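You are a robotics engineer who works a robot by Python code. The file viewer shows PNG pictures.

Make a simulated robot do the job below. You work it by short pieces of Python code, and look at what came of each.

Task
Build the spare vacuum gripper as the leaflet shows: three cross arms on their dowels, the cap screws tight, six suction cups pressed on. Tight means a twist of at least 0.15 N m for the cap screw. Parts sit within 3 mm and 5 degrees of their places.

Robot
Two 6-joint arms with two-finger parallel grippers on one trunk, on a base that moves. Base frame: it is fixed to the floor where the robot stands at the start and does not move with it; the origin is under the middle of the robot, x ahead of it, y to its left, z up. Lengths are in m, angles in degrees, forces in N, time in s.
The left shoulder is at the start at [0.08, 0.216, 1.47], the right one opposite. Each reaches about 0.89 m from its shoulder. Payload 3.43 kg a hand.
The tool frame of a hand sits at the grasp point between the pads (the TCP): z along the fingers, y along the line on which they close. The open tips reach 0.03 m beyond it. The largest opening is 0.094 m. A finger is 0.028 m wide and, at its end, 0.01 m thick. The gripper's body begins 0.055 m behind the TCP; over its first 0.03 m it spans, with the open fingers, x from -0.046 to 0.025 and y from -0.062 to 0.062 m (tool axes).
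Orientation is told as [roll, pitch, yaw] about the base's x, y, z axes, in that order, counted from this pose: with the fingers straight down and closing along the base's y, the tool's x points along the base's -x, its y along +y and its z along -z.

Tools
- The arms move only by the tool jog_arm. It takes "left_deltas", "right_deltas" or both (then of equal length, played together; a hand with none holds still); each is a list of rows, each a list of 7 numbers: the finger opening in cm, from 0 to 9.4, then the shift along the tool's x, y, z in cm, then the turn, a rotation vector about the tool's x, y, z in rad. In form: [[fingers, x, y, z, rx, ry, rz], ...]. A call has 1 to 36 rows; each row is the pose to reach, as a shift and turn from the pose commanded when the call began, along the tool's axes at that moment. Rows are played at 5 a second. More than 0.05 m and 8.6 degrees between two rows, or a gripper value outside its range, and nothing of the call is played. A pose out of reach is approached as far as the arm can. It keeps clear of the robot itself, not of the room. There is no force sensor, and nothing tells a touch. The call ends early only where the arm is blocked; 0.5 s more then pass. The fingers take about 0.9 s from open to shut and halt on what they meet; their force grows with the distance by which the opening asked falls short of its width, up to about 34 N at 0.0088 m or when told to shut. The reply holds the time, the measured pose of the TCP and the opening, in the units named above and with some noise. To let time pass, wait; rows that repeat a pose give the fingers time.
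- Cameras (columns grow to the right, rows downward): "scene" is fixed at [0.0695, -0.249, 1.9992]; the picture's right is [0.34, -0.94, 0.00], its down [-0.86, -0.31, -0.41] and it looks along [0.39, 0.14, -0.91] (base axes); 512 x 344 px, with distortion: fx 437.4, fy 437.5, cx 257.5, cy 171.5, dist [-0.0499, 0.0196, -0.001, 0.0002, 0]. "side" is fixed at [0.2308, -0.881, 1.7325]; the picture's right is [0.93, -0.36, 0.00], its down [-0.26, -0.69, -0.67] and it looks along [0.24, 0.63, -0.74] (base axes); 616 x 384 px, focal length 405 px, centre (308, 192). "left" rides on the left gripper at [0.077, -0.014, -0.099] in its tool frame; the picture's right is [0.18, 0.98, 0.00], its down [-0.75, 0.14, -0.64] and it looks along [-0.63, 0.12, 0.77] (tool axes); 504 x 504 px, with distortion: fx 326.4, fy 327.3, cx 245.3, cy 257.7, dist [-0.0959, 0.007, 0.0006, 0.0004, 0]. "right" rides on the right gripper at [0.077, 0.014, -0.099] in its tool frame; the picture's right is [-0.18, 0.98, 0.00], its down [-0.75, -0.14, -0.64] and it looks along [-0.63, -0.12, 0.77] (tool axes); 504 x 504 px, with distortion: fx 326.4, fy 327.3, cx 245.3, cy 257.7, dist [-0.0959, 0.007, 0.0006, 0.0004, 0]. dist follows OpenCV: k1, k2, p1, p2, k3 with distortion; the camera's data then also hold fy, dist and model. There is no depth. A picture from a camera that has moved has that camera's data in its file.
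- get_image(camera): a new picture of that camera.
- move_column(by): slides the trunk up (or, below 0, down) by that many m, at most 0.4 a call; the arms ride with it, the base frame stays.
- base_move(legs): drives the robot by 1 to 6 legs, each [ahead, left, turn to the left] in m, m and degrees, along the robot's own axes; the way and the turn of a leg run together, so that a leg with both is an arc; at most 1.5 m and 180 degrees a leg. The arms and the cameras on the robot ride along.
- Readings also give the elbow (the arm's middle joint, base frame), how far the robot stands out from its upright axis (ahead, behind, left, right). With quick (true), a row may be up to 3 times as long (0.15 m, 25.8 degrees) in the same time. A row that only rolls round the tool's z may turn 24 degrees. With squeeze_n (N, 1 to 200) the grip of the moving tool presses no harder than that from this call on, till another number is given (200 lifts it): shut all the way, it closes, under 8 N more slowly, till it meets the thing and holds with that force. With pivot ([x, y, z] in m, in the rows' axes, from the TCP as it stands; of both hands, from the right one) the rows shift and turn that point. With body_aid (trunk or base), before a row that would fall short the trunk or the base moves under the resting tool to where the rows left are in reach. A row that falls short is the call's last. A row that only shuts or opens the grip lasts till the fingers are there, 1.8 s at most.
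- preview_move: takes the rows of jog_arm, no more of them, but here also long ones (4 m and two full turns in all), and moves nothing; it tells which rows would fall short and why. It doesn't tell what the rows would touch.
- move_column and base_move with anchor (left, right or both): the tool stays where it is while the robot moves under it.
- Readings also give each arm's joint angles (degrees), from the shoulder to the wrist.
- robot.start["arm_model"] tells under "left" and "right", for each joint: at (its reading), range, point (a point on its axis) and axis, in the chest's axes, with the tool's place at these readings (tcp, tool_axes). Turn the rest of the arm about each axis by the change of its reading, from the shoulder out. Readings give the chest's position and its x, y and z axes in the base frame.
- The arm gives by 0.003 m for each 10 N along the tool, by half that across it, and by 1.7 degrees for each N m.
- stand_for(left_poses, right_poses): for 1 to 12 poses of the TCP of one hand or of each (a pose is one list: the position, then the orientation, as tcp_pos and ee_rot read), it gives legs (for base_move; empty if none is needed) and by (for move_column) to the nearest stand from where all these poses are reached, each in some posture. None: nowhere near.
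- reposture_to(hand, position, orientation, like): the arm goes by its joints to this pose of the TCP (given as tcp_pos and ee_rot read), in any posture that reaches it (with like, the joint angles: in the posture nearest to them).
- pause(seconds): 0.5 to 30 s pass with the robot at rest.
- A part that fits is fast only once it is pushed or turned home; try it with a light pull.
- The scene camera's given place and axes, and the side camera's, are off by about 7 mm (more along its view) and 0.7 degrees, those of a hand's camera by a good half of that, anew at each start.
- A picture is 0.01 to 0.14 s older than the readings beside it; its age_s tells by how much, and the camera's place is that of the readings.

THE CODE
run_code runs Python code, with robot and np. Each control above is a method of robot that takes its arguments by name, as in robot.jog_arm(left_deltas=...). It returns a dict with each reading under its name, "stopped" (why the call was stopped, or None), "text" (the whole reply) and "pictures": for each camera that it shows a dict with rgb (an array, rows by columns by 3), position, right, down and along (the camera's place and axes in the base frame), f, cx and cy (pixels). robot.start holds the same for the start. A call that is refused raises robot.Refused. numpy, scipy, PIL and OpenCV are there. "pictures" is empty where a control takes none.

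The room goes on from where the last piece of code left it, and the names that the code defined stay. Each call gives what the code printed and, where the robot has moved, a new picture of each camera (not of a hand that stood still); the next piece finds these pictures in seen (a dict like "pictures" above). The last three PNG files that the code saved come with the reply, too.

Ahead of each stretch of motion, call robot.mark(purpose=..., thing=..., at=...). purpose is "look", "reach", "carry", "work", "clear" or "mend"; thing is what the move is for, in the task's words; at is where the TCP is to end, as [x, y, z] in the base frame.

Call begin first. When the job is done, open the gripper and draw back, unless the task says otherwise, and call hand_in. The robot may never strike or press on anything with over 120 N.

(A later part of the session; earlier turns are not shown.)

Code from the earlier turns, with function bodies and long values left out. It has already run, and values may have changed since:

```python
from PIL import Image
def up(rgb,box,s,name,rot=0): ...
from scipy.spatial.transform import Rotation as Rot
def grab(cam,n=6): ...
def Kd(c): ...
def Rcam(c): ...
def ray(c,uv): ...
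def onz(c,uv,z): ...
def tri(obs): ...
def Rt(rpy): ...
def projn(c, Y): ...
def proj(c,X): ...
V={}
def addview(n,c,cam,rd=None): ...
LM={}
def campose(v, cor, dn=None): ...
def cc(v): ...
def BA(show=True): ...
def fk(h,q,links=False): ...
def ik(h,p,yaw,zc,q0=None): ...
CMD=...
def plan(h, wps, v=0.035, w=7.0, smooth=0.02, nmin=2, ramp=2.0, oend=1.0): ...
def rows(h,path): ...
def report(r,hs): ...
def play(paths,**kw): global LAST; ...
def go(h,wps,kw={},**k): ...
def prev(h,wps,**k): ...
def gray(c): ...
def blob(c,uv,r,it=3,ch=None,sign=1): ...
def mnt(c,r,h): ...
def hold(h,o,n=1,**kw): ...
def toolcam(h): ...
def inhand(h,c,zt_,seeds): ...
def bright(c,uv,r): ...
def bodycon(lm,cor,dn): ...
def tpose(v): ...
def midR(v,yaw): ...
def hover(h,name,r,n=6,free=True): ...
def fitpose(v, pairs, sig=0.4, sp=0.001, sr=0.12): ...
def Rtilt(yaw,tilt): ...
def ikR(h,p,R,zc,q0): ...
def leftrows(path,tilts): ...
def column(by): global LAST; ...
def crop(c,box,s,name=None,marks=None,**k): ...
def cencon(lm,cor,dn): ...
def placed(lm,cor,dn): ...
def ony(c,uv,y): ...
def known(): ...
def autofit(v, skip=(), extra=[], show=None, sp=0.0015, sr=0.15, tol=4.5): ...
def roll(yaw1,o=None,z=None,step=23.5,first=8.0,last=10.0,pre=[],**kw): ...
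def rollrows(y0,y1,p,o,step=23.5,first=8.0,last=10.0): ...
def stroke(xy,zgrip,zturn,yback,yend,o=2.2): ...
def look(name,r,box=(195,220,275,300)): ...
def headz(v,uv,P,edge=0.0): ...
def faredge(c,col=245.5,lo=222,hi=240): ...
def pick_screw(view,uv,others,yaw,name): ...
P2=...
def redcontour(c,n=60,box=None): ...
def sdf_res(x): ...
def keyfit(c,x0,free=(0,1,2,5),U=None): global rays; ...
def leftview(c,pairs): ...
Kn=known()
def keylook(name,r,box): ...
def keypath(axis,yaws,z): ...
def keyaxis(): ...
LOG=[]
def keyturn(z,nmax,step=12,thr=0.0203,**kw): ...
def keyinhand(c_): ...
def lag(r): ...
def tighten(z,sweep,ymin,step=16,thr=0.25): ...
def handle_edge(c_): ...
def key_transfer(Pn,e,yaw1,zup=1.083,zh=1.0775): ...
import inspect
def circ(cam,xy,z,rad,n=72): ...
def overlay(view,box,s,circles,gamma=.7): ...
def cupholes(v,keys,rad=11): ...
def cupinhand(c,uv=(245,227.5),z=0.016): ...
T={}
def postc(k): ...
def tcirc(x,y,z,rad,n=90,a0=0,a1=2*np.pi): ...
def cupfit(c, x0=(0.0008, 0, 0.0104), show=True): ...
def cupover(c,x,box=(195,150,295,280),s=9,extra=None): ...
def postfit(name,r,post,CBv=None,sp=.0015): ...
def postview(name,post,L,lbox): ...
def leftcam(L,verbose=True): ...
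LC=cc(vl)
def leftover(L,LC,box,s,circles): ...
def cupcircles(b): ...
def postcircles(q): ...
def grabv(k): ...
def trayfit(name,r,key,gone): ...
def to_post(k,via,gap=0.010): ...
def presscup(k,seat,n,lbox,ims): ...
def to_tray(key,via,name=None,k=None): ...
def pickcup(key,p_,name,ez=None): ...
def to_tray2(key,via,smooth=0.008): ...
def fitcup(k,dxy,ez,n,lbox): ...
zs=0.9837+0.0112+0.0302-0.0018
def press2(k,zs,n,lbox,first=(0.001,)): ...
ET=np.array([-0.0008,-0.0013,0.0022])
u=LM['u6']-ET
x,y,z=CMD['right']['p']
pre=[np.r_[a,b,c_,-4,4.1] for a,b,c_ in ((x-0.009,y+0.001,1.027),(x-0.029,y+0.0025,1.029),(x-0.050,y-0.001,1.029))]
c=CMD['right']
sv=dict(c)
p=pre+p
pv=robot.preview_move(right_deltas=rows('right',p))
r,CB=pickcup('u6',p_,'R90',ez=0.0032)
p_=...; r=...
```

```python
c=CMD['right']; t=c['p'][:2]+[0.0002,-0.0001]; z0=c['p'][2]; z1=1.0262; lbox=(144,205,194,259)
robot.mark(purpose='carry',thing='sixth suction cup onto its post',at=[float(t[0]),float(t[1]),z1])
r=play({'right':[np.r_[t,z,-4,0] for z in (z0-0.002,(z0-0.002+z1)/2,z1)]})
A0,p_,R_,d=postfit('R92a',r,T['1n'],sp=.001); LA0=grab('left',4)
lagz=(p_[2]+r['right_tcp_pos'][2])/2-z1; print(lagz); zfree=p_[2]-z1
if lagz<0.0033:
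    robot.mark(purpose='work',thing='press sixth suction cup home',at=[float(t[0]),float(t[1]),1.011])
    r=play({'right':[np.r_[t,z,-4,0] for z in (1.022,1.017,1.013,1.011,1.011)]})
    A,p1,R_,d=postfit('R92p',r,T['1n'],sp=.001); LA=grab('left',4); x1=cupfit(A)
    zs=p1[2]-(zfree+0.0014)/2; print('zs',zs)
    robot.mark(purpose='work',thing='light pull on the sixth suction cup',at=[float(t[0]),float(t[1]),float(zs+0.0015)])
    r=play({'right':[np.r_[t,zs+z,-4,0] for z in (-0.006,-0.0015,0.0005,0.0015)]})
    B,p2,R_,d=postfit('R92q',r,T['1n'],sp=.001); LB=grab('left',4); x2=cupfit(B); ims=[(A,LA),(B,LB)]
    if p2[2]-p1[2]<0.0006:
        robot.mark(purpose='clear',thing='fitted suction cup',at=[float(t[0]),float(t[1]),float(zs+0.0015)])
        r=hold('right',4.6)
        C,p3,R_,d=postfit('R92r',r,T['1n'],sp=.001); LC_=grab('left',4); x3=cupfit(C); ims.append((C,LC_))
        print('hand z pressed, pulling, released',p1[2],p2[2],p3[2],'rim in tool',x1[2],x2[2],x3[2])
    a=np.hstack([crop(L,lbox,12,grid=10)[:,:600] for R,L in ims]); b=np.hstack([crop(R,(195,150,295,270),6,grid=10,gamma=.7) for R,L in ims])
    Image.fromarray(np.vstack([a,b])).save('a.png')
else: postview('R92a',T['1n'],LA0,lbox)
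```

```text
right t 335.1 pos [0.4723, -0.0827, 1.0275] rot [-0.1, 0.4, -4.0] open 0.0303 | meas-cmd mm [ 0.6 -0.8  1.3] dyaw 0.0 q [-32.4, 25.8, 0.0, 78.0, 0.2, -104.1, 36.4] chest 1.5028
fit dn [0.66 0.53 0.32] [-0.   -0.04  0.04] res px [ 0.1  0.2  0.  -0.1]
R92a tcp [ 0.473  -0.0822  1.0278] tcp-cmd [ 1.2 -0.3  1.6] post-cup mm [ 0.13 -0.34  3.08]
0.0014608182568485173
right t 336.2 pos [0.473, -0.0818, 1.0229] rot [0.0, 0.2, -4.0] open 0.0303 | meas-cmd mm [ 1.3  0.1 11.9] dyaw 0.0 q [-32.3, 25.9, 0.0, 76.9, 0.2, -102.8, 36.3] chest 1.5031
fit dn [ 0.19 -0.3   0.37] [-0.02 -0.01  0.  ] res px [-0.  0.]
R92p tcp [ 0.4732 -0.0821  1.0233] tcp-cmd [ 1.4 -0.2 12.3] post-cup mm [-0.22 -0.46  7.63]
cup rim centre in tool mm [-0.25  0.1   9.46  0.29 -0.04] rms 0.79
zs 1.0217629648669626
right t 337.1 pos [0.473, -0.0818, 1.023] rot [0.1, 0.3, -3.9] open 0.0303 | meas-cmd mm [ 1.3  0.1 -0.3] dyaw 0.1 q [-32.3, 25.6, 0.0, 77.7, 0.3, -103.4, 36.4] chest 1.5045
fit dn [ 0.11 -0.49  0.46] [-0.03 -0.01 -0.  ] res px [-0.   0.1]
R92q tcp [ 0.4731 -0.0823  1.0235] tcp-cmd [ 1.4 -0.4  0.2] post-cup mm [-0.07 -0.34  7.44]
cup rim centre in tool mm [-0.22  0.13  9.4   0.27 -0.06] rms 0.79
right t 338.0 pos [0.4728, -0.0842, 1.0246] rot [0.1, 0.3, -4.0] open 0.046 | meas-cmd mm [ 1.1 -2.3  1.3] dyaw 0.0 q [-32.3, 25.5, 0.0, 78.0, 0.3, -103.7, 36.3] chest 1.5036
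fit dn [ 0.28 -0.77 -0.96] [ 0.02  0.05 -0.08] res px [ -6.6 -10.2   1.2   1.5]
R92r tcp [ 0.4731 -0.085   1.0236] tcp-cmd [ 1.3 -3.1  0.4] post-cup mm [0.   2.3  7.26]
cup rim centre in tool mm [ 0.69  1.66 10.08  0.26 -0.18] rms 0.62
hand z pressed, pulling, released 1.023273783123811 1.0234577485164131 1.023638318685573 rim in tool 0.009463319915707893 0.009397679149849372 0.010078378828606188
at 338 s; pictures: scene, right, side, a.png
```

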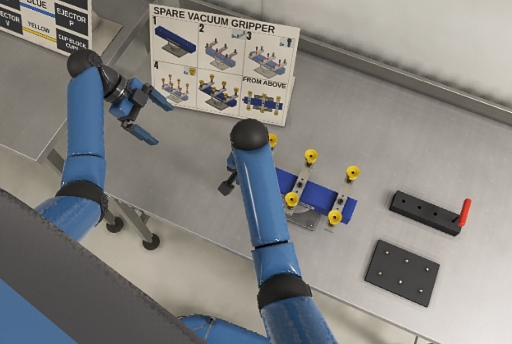

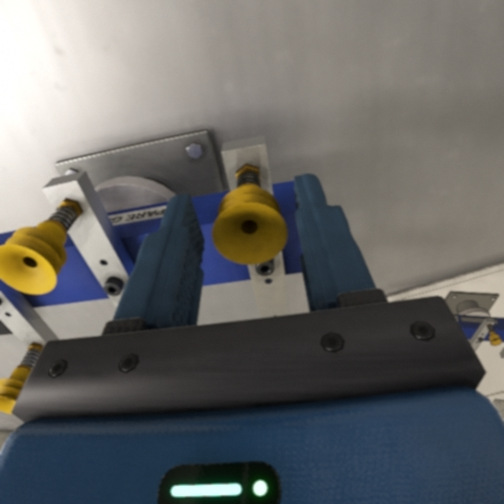

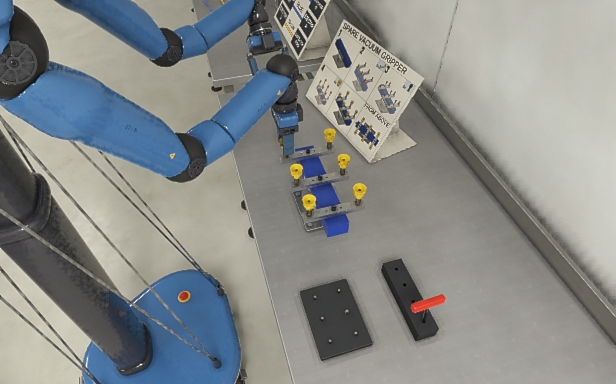

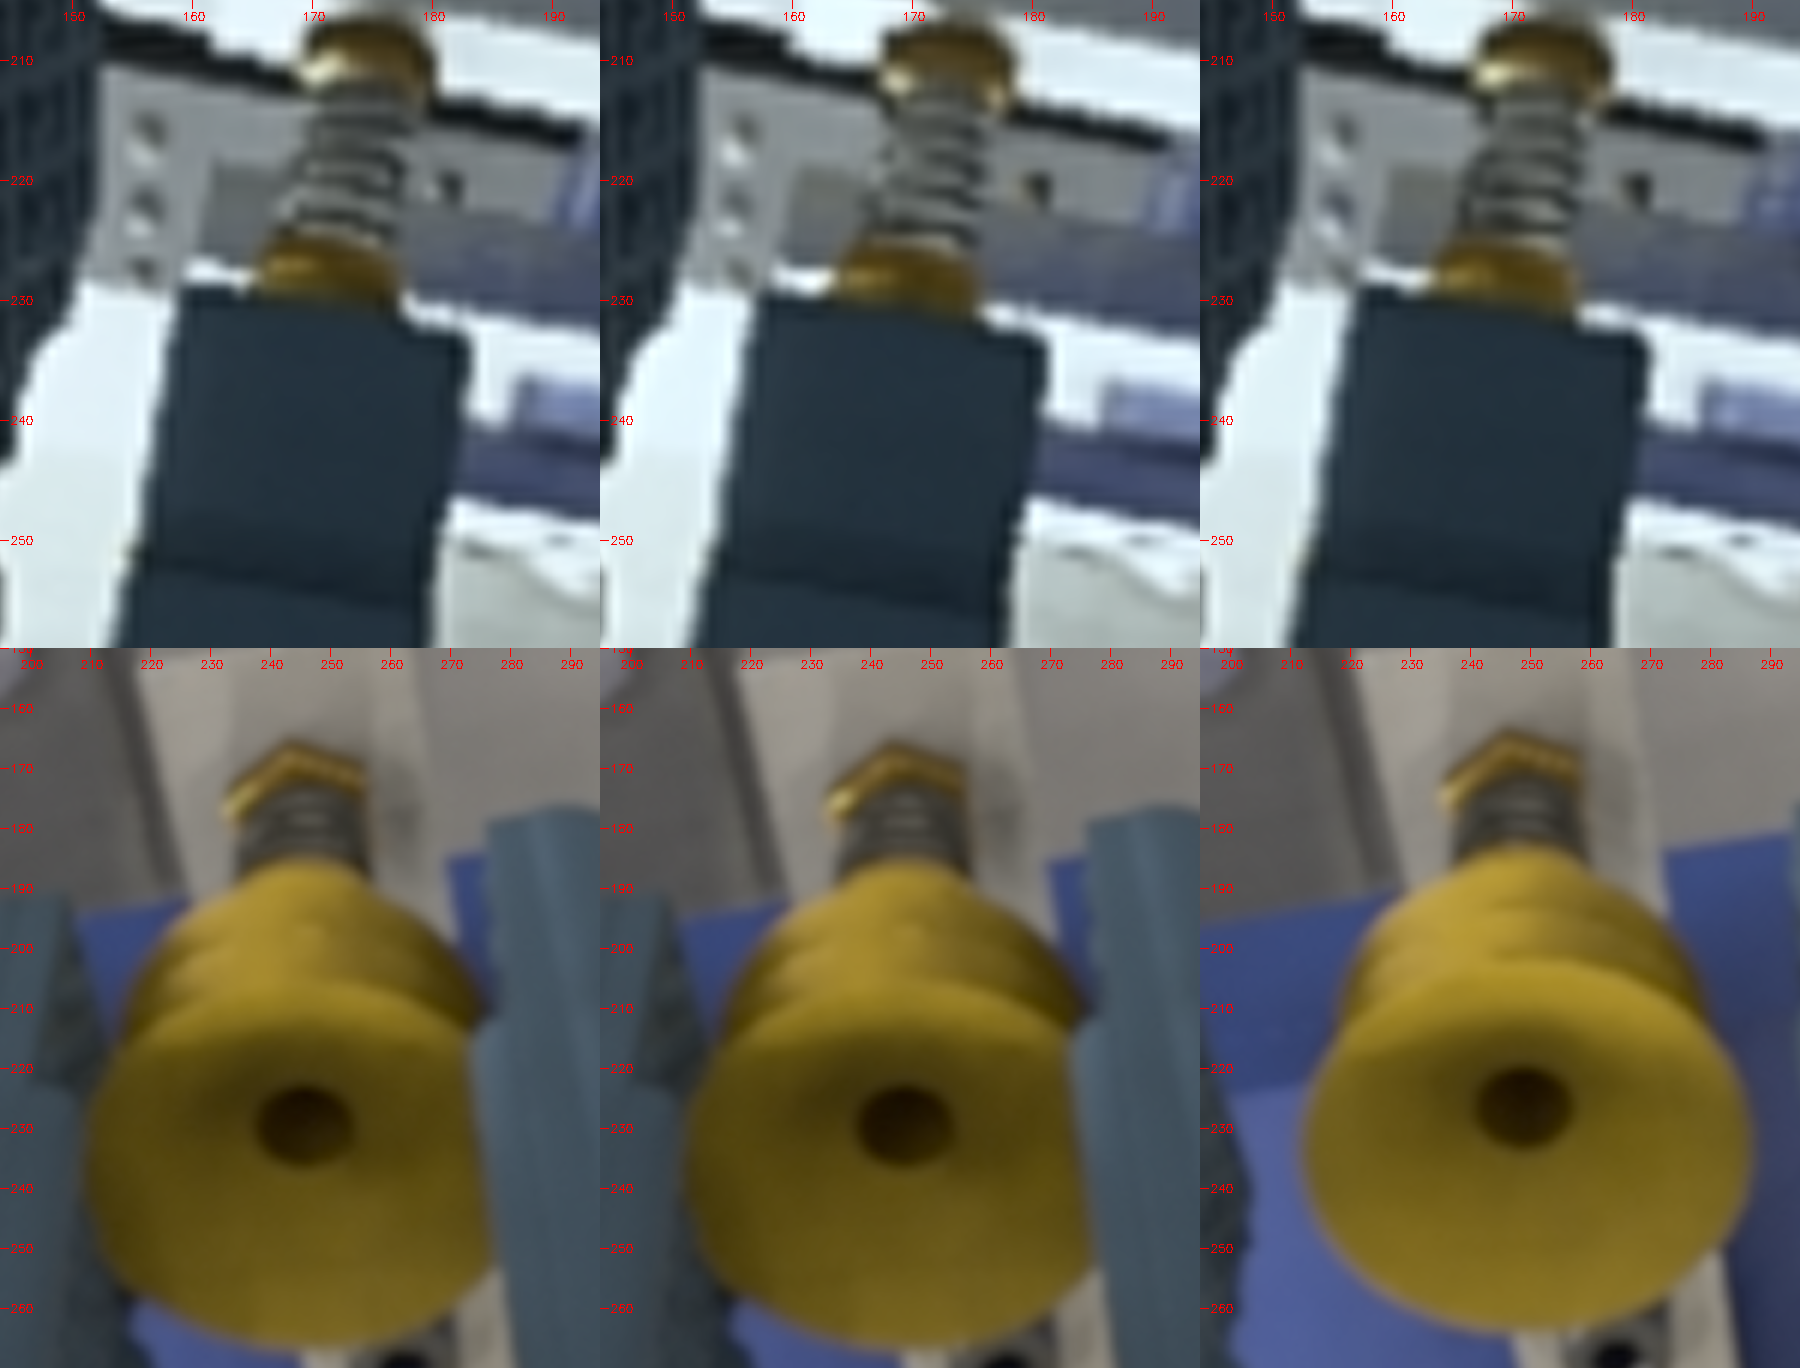

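```python
x,y,z=CMD['right']['p']
p=plan('right',[(x,y+0.001,1.072,-4,4.8),(0.375,-0.02,1.062,-4,9.4)],v=0.035,smooth=0.008)
print(np.round(p,3)); pv=robot.preview_move(right_deltas=rows('right',p)); print(pv['text'])
if 'every row' in pv['text']:
    robot.mark(purpose='clear',thing='finished vacuum gripper',at=[0.375,-0.02,1.062])
    r=play({'right':p})
    L93=grab('left',12); S93=grab('scene',12); D93=grab('side',12); R93=hover('right','R93',r,8,free=False)
    cs=[]
    for k in T: cs+=cupcircles(np.r_[T[k][:2],0.9828])[3:]+[(T[k],0.9838,0.0078,(0,160,255))]
    vl=leftcam(L93); pr=[(Kn[k],blob(L93,proj(LC,Kn[k])[0],3)[0]) for k in ('P1f','P1n','P2n')]; vl['dn']=None
    Image.fromarray(leftover(L93,LC,(145,195,290,295),12,cs)).save('a.png')
    Image.fromarray(np.hstack([crop(S93,(230,120,380,245),6),crop(D93,(260,115,410,240),6)])).save('b.png')
```

```text
[[ 0.472 -0.082  1.031 -4.     4.632]
 [ 0.472 -0.081  1.055 -4.     4.732]
 [ 0.455 -0.07   1.07  -4.     5.599]
 [ 0.428 -0.054  1.068 -4.     6.866]
 [ 0.402 -0.037  1.065 -4.     8.133]
 [ 0.382 -0.024  1.063 -4.     9.083]
 [ 0.375 -0.02   1.062 -4.     9.4  ]]
every row is in reach
right t 339.8 pos [0.3753, -0.0217, 1.0639] rot [-0.2, 0.1, -4.1] open 0.094 | meas-cmd mm [ 0.3 -1.7  1.9] dyaw -0.1 q [-45.2, 20.7, 0.0, 92.6, -0.2, -113.5, 49.2] chest 1.5033
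at 340 s; pictures: scene, right, side, a.png, b.png
```

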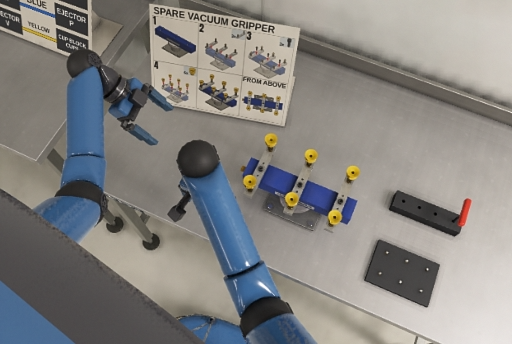

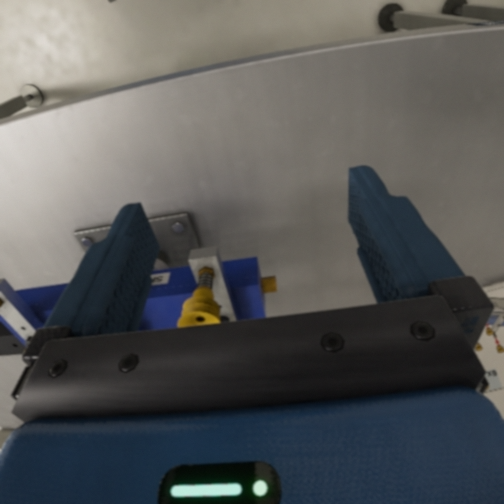

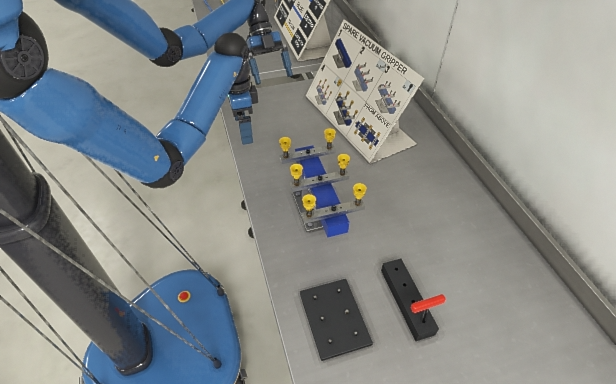

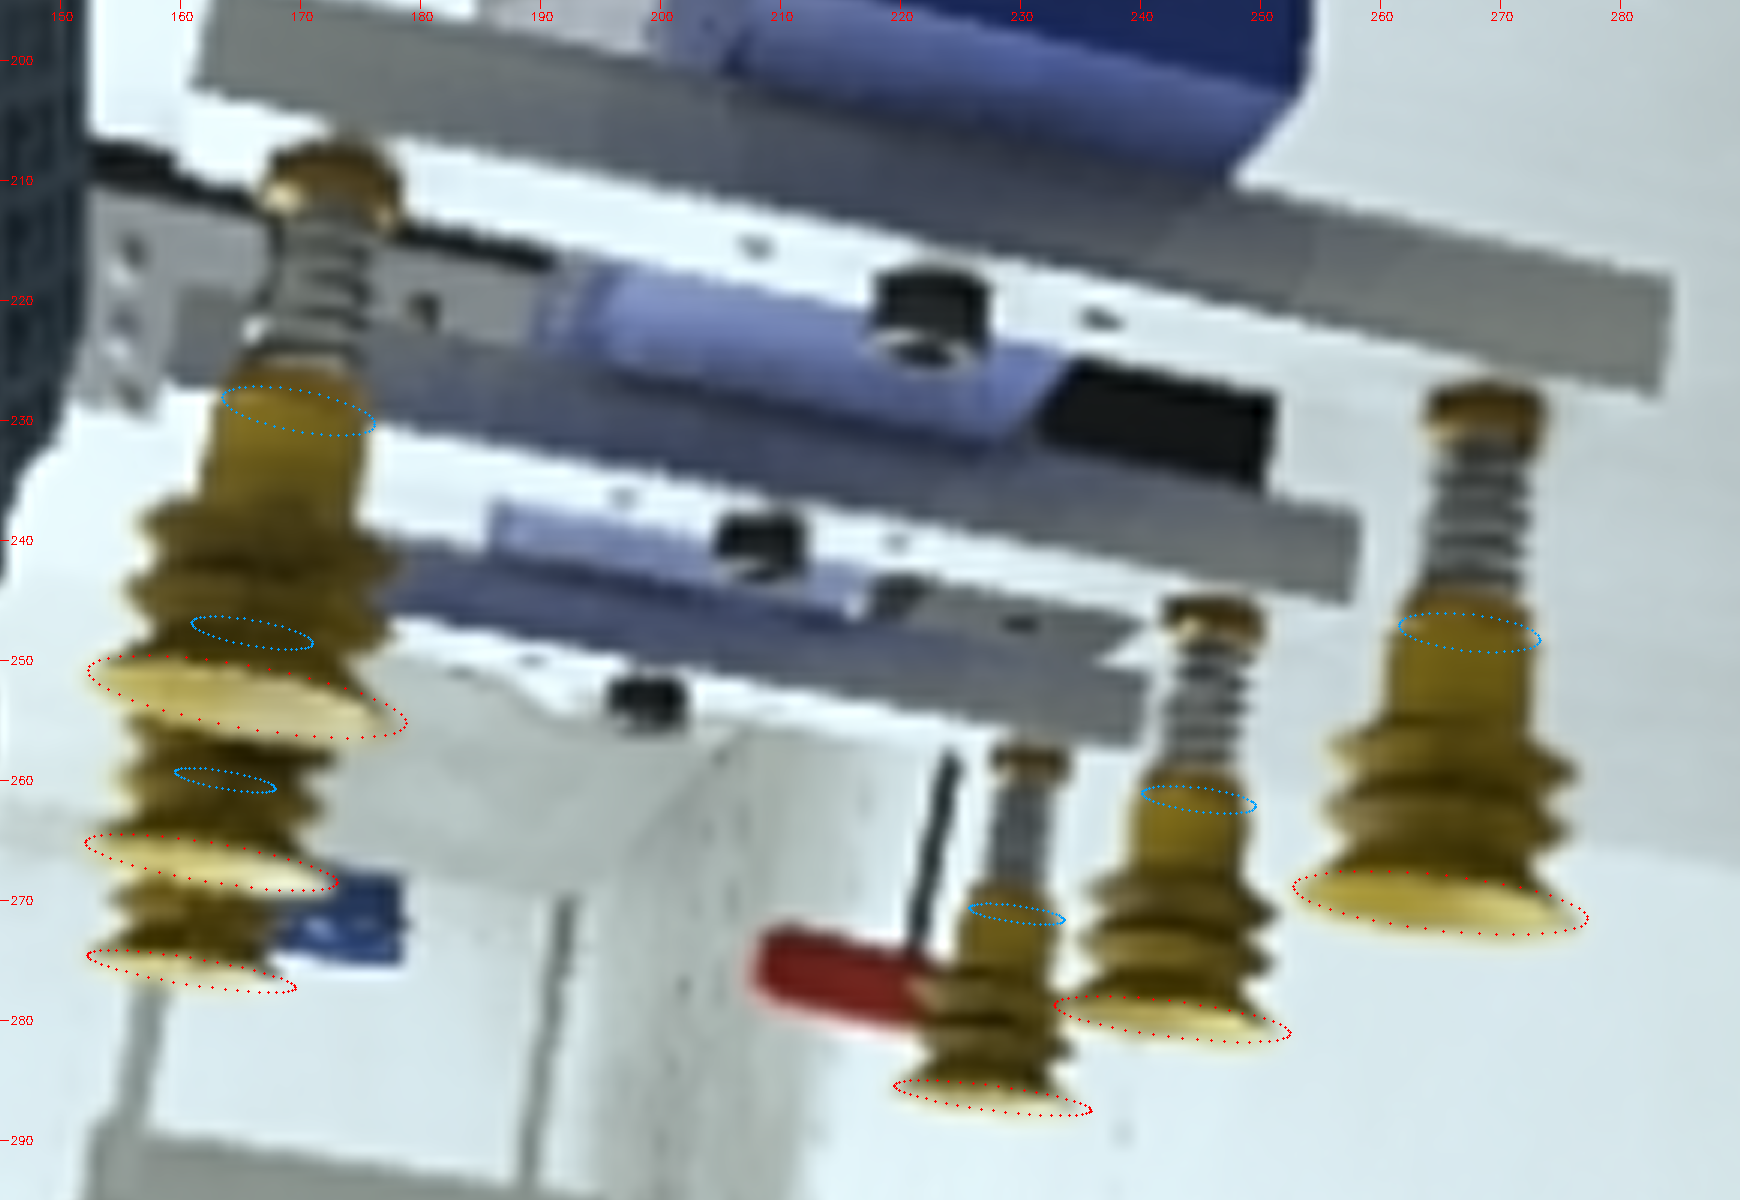

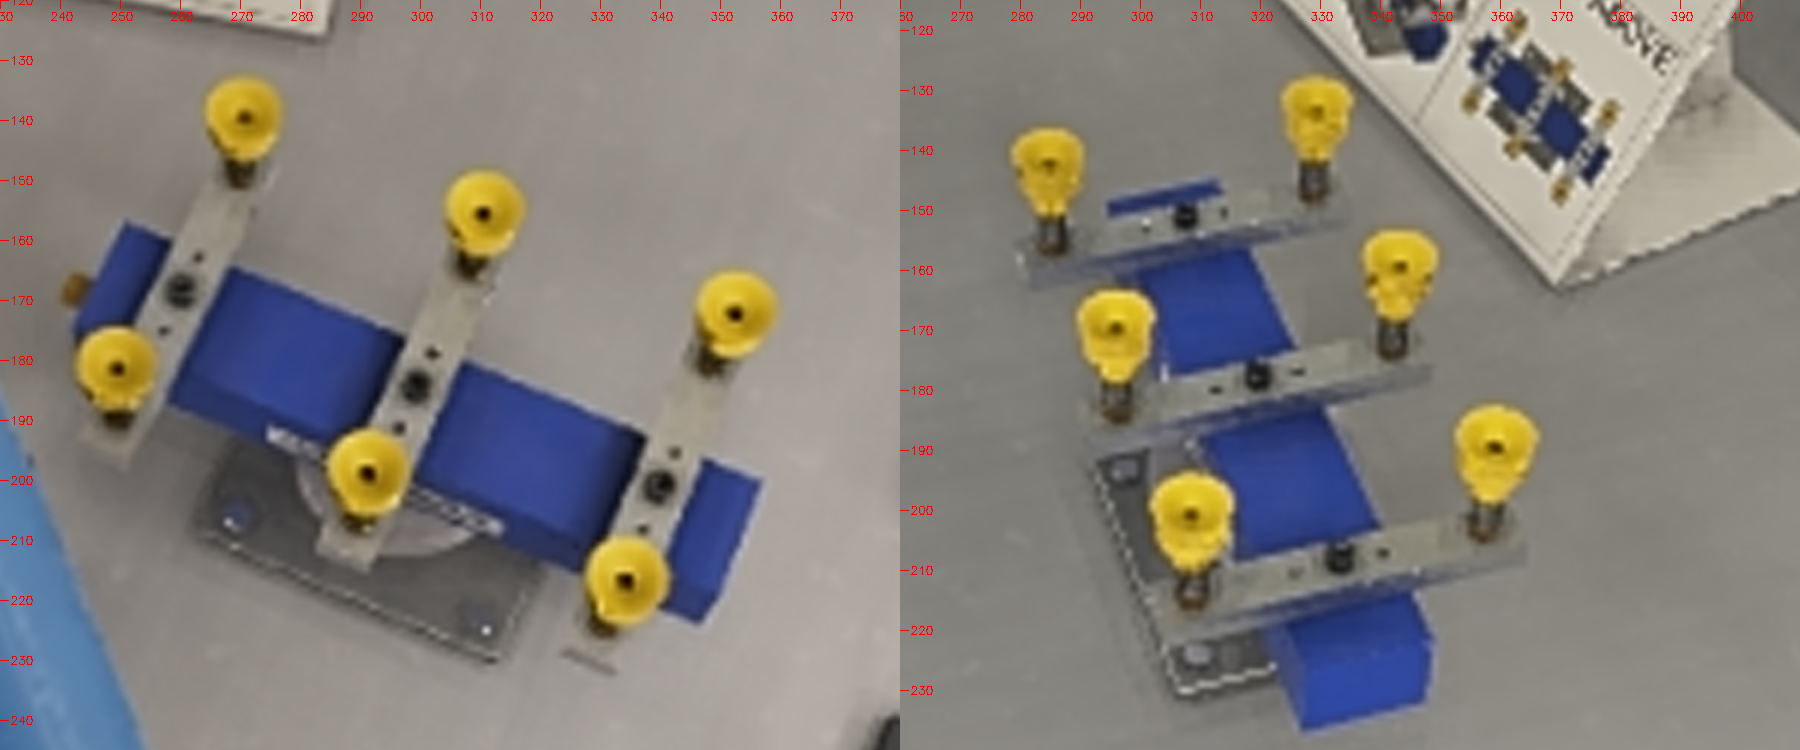

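```python
def edges(c):
    im=c.get('f64',c['rgb']).astype(float); red=(im[...,0]-(im[...,1]+im[...,2])/2)/(im.sum(2)/3+8); out=[]
    for rws,lo,hi,sg in ((range(196,212),195,215,1),(range(184,200),243,262,-1),(range(305,316),228,248,1)):
        e=[]
        for y in rws:
            d=np.clip(sg*np.gradient(red[y,lo:hi]),0,None)**2; e.append(lo+(d*np.arange(hi-lo)).sum()/d.sum())
        out.append(np.mean(e))
    return np.round(out,2)
import io,contextlib
for k in ['R38','R39','R40','R41','R42','R43','R44','R45','R46','R47','R48','R49','R50','R51']: print(k,edges(V[k]['c']))
s0=robot.start['pictures']
Image.fromarray(np.vstack([np.hstack([s0['scene']['rgb'],S93['rgb']]),np.hstack([s0['side']['rgb'][:,104:],D93['rgb'][:,104:]])])).resize((1792,1274),Image.LANCZOS).save('a.png')
```

```text
R38 [202.32 252.73 234.65]
R39 [201.98 252.31 234.1 ]
R40 [201.97 252.05 238.1 ]
R41 [200.68 250.92 236.03]
R42 [204.55 253.15 234.68]
R43 [204.51 253.43 231.27]
R44 [202.67 251.56 234.65]
R45 [202.65 251.4  231.15]
R46 [204.1  253.84 236.28]
R47 [204.09 254.2  236.33]
R48 [203.   251.36 235.04]
R49 [203.74 252.2  238.54]
R50 [203.05 251.86 234.4 ]
R51 [203.08 252.67 236.4 ]
at 340 s; pictures: a.png
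```

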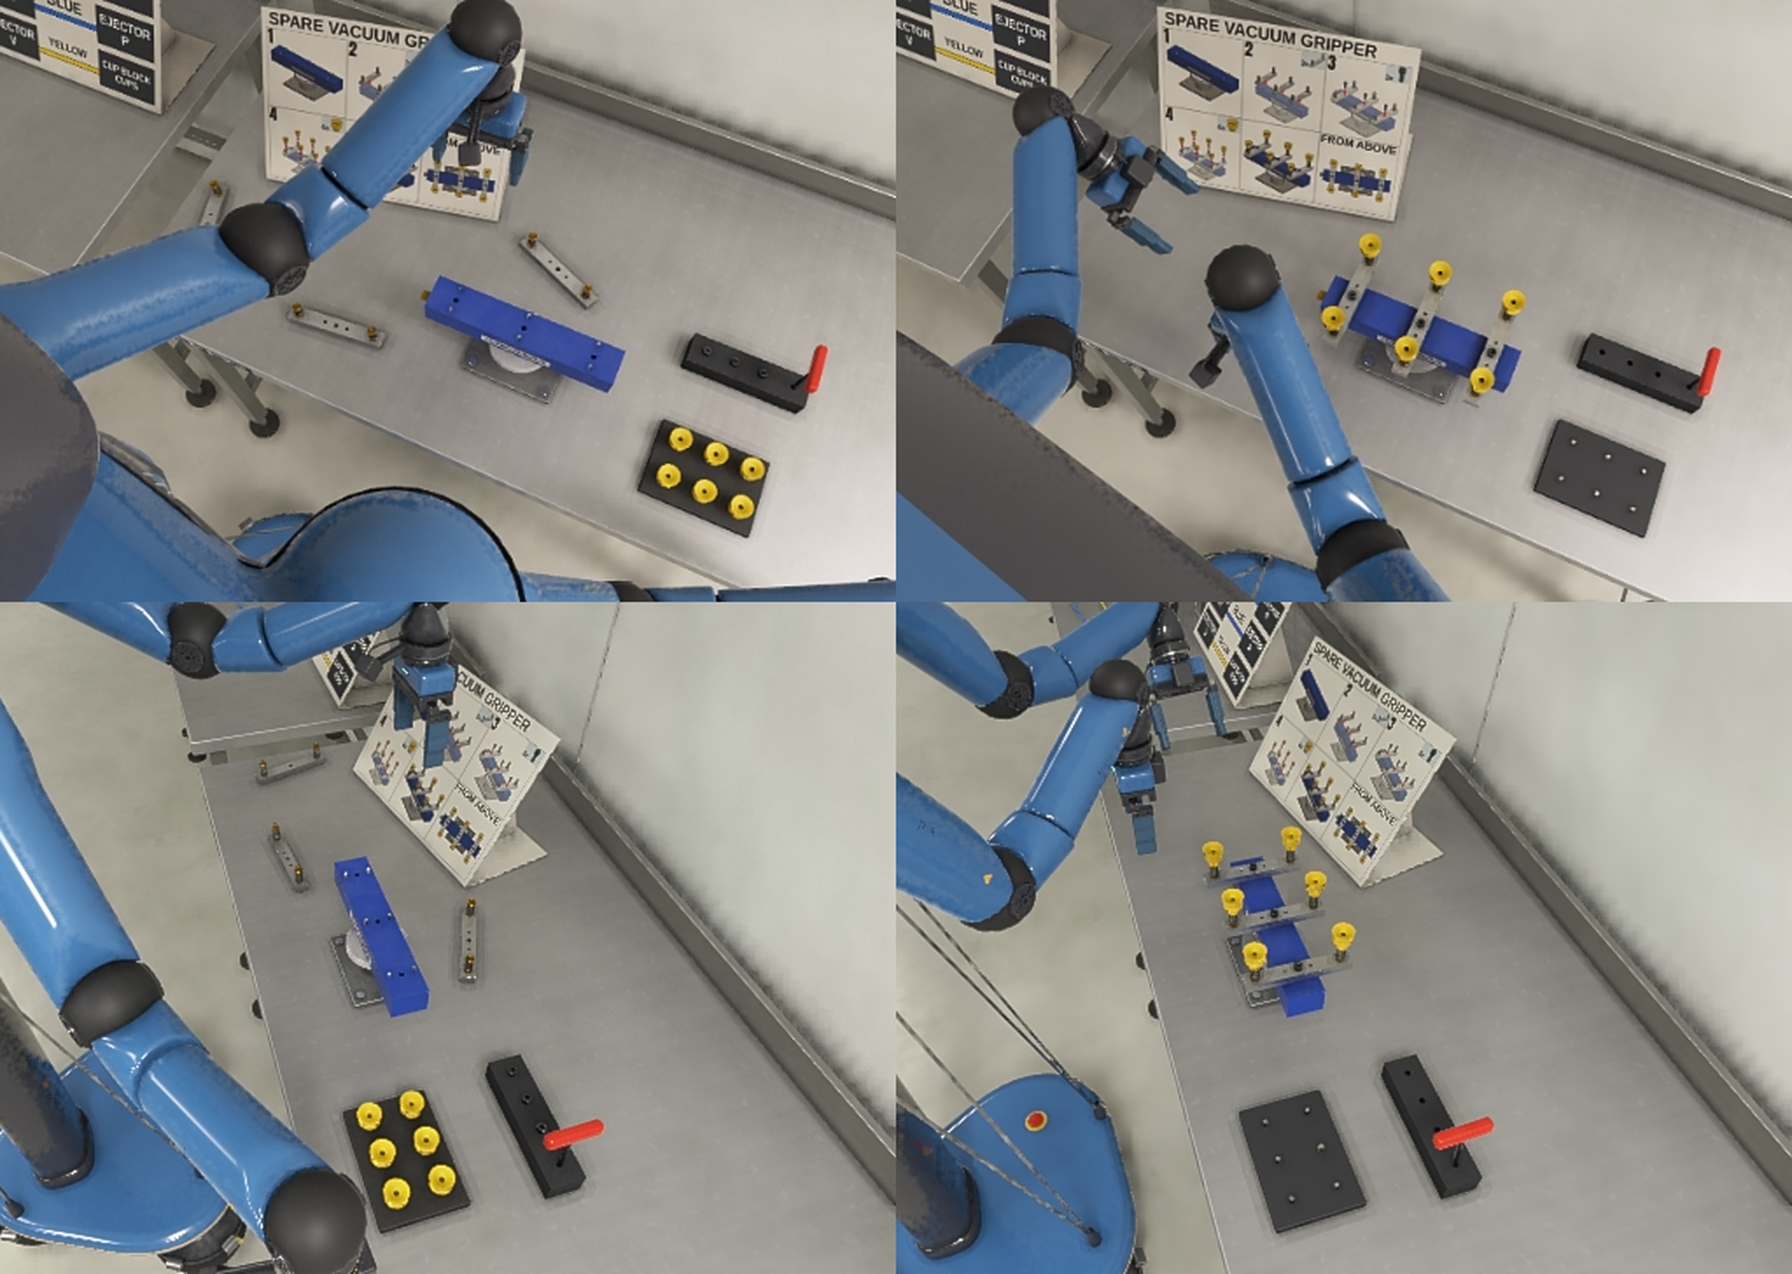

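```python
def yawof(R): return Rot.from_matrix(R@Rt([0,0,0]).T).as_euler('xyz',degrees=True)
tiles=[]
for k in ['R36','R37','R38','R39','R40','R41','R42','R43','R44','R45','R46','R47','R48','R49','R54','R70','R74']:
    v=dict(V[k]); c=v['c']; v.pop('dn',None); ry=yawof(v['R'])
    for it in range(3):
        cam=cc(v); pr=[]; nm=[]
        pts={a:Kn[a] for a in ('P1f','P1n','P2f','P2n','P3f','P3n')}
        if k in('R36','R37','R38','R39','R40','R41','R42','R43','R44','R45','R46','R47','R48','R49'): pts.update({a:LM[a] for a in ('u1','u2','u3','u4','u5','u6')})
        for a,X in pts.items():
            dist=(X-cam['position'])@cam['along']
            if dist<0.05: continue
            uv=proj(cam,X)[0]; rr=326*0.0034/dist*1.35
            if rr+1<uv[1]<290 and rr+1<uv[0]<503-rr and not (140<uv[0]<340 and uv[1]>176) and not(198<uv[0]<258 and uv[1]>160):
                b=np.array(blob(c,uv,rr,it=4)[0])
                if np.all(np.isfinite(b)) and np.linalg.norm(b-uv)<(4 if it==0 else 1.2): pr.append((X,b)); nm.append(a)
        if len(pr)<2: break
        with contextlib.redirect_stdout(io.StringIO()): p_,R_=fitpose(v,pr,sig=0.25,sp=.001,sr=.4)
    if len(pr)>=2:
        res=np.array([proj(cc(v),X)[0]-b for X,b in pr]); print(k,'read',np.round(ry,2),'pic',np.round(yawof(R_),2),nm,'rms',np.round(res.std(),2))
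    else: print(k,'read',np.round(ry,2),'few')
```

```text
R36 read [ 0.05 -0.   -3.95] few
R37 read [ 0.1  -0.05 95.25] pic [-0.08  0.04 95.1 ] ['P1f', 'P1n'] rms 0.05
R38 read [ 0.1  0.2 95. ] pic [ 0.05  0.13 94.88] ['P1f', 'P1n'] rms 0.05
R39 read [ 0.   0.2 59.1] pic [-0.13  0.09 59.13] ['P1n', 'P2f'] rms 0.02
R40 read [ -0.2   0.1 -60.9] pic [ -0.21  -0.19 -60.76] ['P1f', 'P1n'] rms 0.05
R41 read [  -0.1    0.  -132.4] pic [  -0.13    0.12 -132.35] ['P1f', 'P2f'] rms 0.05
R42 read [  0.2   0.  129.9] pic [  0.07  -0.18 129.74] ['P2f', 'P2n'] rms 0.05
R43 read [  0.2   0.  129.9] pic [  0.18   0.06 129.77] ['P2f', 'P2n'] rms 0.15
R44 read [ -0.1   0.4 -32.6] pic [ -0.04  -0.09 -32.59] ['P1f', 'P2f', 'P2n', 'P3n', 'u1', 'u2'] rms 0.06
R45 read [ -0.1   0.3 -46.6] pic [ -0.02   0.05 -46.56] ['P1f', 'P2f', 'P2n', 'u1', 'u4', 'u5'] rms 0.1
R46 read [  0.3  -0.1 121.5] pic [  0.21  -0.19 121.75] ['P3f', 'P3n'] rms 0.09
R47 read [  0.2   0.1 122.1] pic [  0.24   0.09 122.4 ] ['P3f', 'P3n'] rms 0.11
R48 read [  0.1   0.2 -40.7] pic [ -0.04   0.11 -40.74] ['P2f', 'P3f', 'P3n', 'u1', 'u2', 'u3', 'u4', 'u5', 'u6'] rms 0.12
R49 read [  0.1   0.3 -60.7] pic [ -0.12   0.31 -60.25] ['P3f', 'P3n', 'u4', 'u5', 'u6'] rms 0.08
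R54 read [-0.1  0.1 -3.9] pic [ 0.1   0.08 -3.91] ['P1f', 'P2f', 'P3f'] rms 0.05
R70 read [-0.1  0.1 -4. ] pic [-0.01 -0.08 -3.89] ['P1f', 'P2f', 'P3f'] rms 0.08
R74 read [-0.   0.4 -3.9] pic [ 0.06  0.22 -3.75] ['P2f', 'P3f'] rms 0.04
at 340 s; pictures: none, as the robot has not moved
```

```python
for k in [f'R{i}' for i in range(11,37)]:
    v=dict(V[k]); c=v['c']; v.pop('dn',None); ry=yawof(v['R']); pr=[]
    for it in range(3):
        cam=cc(v); pr=[]; nm=[]
        pts={a:Kn[a] for a in ('P1f','P1n','P2f','P2n','P3f','P3n')}; pts.update({a:LM[a] for a in ('u1','u2','u3','u4','u5','u6')})
        for a,X in pts.items():
            dist=(X-cam['position'])@cam['along']
            if dist<0.05: continue
            uv=proj(cam,X)[0]; rr=326*0.0034/dist*1.35
            if rr+1<uv[1]<290 and rr+1<uv[0]<503-rr and not (150<uv[0]<335 and uv[1]>172):
                b=np.array(blob(c,uv,rr,it=4)[0])
                if np.all(np.isfinite(b)) and np.linalg.norm(b-uv)<(4 if it==0 else 1.2): pr.append((X,b)); nm.append(a)
        if len(pr)<2: break
        with contextlib.redirect_stdout(io.StringIO()): p_,R_=fitpose(v,pr,sig=0.25,sp=.001,sr=.4)
    print(k,np.round(v.get('cmd',v['p']),4),'read',np.round(ry,2),('pic',np.round(yawof(R_)[2],2),len(pr)) if len(pr)>=2 else '')
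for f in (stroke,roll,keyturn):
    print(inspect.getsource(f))
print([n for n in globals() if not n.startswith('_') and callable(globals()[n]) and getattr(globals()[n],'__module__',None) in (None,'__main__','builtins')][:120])
```

```text
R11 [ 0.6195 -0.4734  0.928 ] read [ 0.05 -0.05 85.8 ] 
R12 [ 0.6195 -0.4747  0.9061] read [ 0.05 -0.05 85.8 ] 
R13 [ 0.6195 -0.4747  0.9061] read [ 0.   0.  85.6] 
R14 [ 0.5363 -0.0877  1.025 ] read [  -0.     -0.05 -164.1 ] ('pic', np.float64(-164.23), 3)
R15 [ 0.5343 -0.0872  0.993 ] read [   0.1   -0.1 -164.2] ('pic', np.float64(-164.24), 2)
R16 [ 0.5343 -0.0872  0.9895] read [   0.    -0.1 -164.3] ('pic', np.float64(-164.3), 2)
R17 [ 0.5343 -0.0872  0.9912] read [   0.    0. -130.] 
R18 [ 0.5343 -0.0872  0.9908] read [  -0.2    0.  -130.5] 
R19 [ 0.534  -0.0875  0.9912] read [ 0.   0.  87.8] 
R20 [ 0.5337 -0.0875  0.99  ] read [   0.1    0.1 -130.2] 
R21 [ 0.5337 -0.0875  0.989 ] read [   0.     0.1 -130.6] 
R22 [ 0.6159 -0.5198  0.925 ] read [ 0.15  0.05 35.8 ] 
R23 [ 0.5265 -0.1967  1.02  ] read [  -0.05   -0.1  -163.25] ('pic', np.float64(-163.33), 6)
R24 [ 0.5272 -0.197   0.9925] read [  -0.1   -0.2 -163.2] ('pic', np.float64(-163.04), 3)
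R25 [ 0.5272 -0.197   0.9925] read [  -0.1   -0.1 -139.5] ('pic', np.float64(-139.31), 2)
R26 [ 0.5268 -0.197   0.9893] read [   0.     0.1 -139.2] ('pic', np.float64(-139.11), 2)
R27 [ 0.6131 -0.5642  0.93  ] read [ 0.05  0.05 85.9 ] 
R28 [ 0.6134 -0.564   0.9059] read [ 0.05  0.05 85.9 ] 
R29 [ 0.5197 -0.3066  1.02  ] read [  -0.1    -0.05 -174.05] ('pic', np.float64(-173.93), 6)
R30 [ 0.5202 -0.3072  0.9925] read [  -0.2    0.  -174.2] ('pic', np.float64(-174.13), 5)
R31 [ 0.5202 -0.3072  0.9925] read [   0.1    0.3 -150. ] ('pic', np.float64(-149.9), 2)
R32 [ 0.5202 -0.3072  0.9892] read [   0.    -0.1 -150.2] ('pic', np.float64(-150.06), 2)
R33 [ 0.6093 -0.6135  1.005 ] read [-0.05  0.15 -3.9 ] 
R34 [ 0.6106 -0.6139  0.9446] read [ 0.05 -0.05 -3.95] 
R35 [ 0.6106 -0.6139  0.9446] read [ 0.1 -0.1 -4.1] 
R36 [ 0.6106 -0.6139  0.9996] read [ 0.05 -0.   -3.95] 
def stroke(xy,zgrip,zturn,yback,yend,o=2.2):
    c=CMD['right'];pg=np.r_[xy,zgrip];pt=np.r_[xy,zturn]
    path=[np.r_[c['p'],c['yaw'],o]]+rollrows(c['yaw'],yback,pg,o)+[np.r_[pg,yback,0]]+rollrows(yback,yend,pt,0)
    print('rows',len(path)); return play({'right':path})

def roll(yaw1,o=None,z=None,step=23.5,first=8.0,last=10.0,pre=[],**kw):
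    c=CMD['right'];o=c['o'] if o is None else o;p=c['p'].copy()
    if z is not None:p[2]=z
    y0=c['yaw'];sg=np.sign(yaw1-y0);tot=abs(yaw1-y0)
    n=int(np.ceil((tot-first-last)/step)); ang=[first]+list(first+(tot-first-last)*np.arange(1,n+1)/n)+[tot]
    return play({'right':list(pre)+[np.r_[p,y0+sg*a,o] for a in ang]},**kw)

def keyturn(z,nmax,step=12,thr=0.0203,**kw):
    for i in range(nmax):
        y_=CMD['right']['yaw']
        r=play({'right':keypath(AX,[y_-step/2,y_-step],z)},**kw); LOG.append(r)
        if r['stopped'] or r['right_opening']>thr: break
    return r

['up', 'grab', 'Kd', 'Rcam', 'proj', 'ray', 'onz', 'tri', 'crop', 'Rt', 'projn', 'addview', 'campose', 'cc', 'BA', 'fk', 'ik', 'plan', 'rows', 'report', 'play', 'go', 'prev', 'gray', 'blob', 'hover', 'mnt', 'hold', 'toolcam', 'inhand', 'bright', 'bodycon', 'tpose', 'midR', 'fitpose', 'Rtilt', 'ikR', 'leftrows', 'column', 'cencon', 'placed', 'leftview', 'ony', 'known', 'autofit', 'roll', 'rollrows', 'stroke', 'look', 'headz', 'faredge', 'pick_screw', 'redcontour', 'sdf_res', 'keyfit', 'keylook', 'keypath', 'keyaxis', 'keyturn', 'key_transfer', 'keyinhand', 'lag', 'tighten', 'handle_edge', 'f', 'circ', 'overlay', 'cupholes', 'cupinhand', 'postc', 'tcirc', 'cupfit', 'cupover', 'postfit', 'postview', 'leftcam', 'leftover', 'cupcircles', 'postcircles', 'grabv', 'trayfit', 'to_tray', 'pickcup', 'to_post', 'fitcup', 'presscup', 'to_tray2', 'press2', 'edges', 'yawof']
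at 340 s; pictures: none, as the robot has not moved
```

```python
for r_ in LOG: print(r_['clock'],r_['right_ee_rot'],r_['right_opening'],r_['right_joint angles'],r_['right_tcp_pos'])
for k in ['R38','R39','R40','R41','R42','R43','R44','R45','R46','R47','R48','R49','R50','R51']:
    try: print(k,np.round(handle_edge(V[k]['c']),2))
    except Exception as e: print(k,e); break
```

```text
196.1 [0.1, -0.1, 83.0] 0.0196 [-36.7, 48.1, 0.0, 45.2, 0.1, -93.4, -46.3] [0.5365, -0.0869, 1.0659]
197.0 [0.1, 0.2, 71.0] 0.0196 [-36.8, 48.2, 0.0, 44.6, 0.0, -93.0, -34.3] [0.5365, -0.086, 1.0616]
197.9 [0.0, 0.2, 59.1] 0.0196 [-36.7, 48.1, 0.0, 44.8, 0.0, -92.9, -22.4] [0.5365, -0.0863, 1.0619]
199.0 [0.3, 0.1, 47.1] 0.0196 [-36.6, 48.3, 0.0, 44.3, 0.3, -92.8, -10.6] [0.5365, -0.0854, 1.0625]
199.8 [0.2, 0.0, 35.2] 0.0196 [-36.6, 47.9, 0.0, 45.1, 0.2, -92.9, 1.4] [0.5362, -0.0855, 1.0624]
200.5 [0.1, 0.0, 23.0] 0.0196 [-36.6, 48.1, 0.0, 44.8, 0.1, -92.9, 13.7] [0.5363, -0.0855, 1.0624]
201.3 [0.0, 0.0, 11.0] 0.0196 [-36.6, 48.1, 0.0, 44.7, 0.0, -92.8, 25.6] [0.5362, -0.0855, 1.0623]
202.1 [-0.1, 0.0, -0.9] 0.0196 [-36.7, 48.2, 0.0, 44.5, 0.0, -92.8, 37.5] [0.5363, -0.0855, 1.0622]
202.9 [0.2, 0.2, -13.0] 0.0196 [-36.5, 47.9, 0.0, 45.1, 0.3, -92.9, 49.5] [0.5367, -0.0864, 1.0633]
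203.6 [0.0, 0.3, -24.8] 0.0196 [-36.5, 48.1, 0.0, 44.7, 0.3, -92.9, 61.3] [0.5369, -0.0863, 1.0632]
204.3 [0.0, 0.1, -36.9] 0.0196 [-36.6, 48.0, 0.0, 44.7, 0.1, -92.8, 73.4] [0.5366, -0.0862, 1.0632]
205.0 [-0.3, 0.1, -48.7] 0.0196 [-36.6, 48.2, 0.0, 44.5, 0.0, -92.8, 85.3] [0.5367, -0.0862, 1.0632]
206.1 [-0.2, 0.1, -60.9] 0.0196 [-36.6, 48.0, 0.0, 44.8, 0.0, -93.0, 97.4] [0.5366, -0.0862, 1.0632]
207.0 [-0.1, 0.0, -72.6] 0.0196 [-36.6, 48.0, 0.0, 44.8, 0.0, -93.0, 109.3] [0.5365, -0.0862, 1.0632]
207.8 [0.2, -0.1, -84.5] 0.0196 [-36.7, 47.8, 0.0, 45.2, -0.1, -93.0, 121.1] [0.5365, -0.0874, 1.0636]
208.6 [-0.1, -0.2, -96.2] 0.0201 [-36.7, 48.0, 0.0, 44.9, 0.0, -93.0, 132.9] [0.5364, -0.0874, 1.0636]
209.5 [-0.2, 0.1, -108.3] 0.0201 [-36.6, 47.8, 0.0, 45.2, 0.1, -93.1, 144.9] [0.5363, -0.0875, 1.0636]
210.3 [0.0, -0.1, -120.3] 0.0201 [-36.7, 47.9, 0.0, 45.1, 0.1, -93.1, 156.8] [0.5361, -0.0874, 1.0636]
211.0 [-0.1, 0.0, -132.4] 0.0202 [-36.7, 47.9, 0.0, 45.1, 0.1, -93.1, 169.0] [0.536, -0.0872, 1.0636]
R38 [202.14 203.26 206.18]
R39 [201.09 202.59 205.29]
R40 [200.84 202.1  205.16]
R41 [200.88 201.62 203.84]
R42 [203.56 206.32 209.15]
R43 [203.51 206.29 209.06]
R44 [202.03 203.94 207.16]
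R45 [202.24 203.86 206.74]
R46 [203.03 205.9  209.22]
R47 [203.   205.84 209.08]
R48 [203.52 204.76 207.21]
R49 [203.71 206.77 209.47]
R50 [203.42 205.11 208.23]
R51 [203.35 205.06 208.22]
at 340 s; pictures: none, as the robot has not moved
```

```python
EP=np.array([0.0013,-0.0008,0.0017]); q=P2-EP
p=plan('right',[(0.44,-0.10,1.060,15,5.0),(q[0]-0.004,q[1]+0.004,1.062,40,2.2),(q[0],q[1],1.035,40,2.2),(q[0],q[1],1.003,40,2.2)],v=0.035,smooth=0.01)
print(np.round(p,3)); pv=robot.preview_move(right_deltas=rows('right',p)); print(pv['text'])
def screwfit(name,r,P_,free=False):
    c=hover('right',name,r,6,free=False); v=V[name]
    for it in range(3):
        cam=cc(v); pr=[]; nm=[]
        for a in ('P1f','P1n','P2f','P2n','P3f','P3n'):
            X=Kn[a]; dist=(X-cam['position'])@cam['along']
            if dist<0.05: continue
            uv=proj(cam,X)[0]; rr=326*0.0034/dist*1.35
            if rr+1<uv[1]<290 and rr+1<uv[0]<503-rr and not (150<uv[0]<335 and uv[1]>172):
                b=np.array(blob(c,uv,rr,it=4)[0])
                if np.all(np.isfinite(b)) and np.linalg.norm(b-uv)<(6 if it==0 else 1.5): pr.append((X,b)); nm.append(a)
        if not pr: p_,R_=tpose(v); break
        with contextlib.redirect_stdout(io.StringIO()): p_,R_=fitpose(v,pr,sig=0.25,sp=.001,sr=.25)
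    ax=p_+R_@[0,0,p_[2]-0.963]
    print(name,nm,'tcp',np.round(p_,4),'screw-axis mm',np.round((P_-ax)[:2]*1000,2),'pic lag',np.round(yawof(R_)[2]-CMD['right']['yaw'],2)); return c,p_,(P_-ax)[:2]
if 'every row' in pv['text']:
    robot.mark(purpose='mend',thing='second cap screw, not surely tight',at=[float(q[0]),float(q[1]),1.003])
    r=play({'right':p})
    R94,p_,d=screwfit('R94',r,P2)
    crop(R94,(170,90,330,230),8,'a.png',grid=10,gamma=.7,marks=[proj(cc(V['R94']),np.r_[P2[:2],0.9655])[0]]);
```

```text
[[ 0.38  -0.026  1.062 -2.556  9.066]
 [ 0.395 -0.044  1.061  1.778  8.062]
 [ 0.415 -0.069  1.061  7.555  6.724]
 [ 0.434 -0.093  1.06  13.351  5.406]
 [ 0.455 -0.116  1.06  19.501  4.497]
 [ 0.476 -0.139  1.061 25.77   3.794]
 [ 0.497 -0.162  1.061 32.04   3.091]
 [ 0.517 -0.185  1.061 38.266  2.394]
 [ 0.526 -0.195  1.034 39.999  2.2  ]
 [ 0.527 -0.195  1.011 40.     2.2  ]
 [ 0.527 -0.195  1.003 40.     2.2  ]]
every row is in reach
right t 342.7 pos [0.5287, -0.1978, 1.005] rot [0.1, 0.5, 40.1] open 0.0217 | meas-cmd mm [ 1.7 -2.3  2. ] dyaw 0.1 q [-18.0, 25.7, 0.0, 74.0, 0.0, -100.1, -22.1] chest 1.5033
R94 ['P1n', 'P2n', 'P3f', 'P3n'] tcp [ 0.5287 -0.1966  1.005 ] screw-axis mm [0.06 0.43] pic lag 0.11
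at 343 s; pictures: scene, right, side, a.png
```

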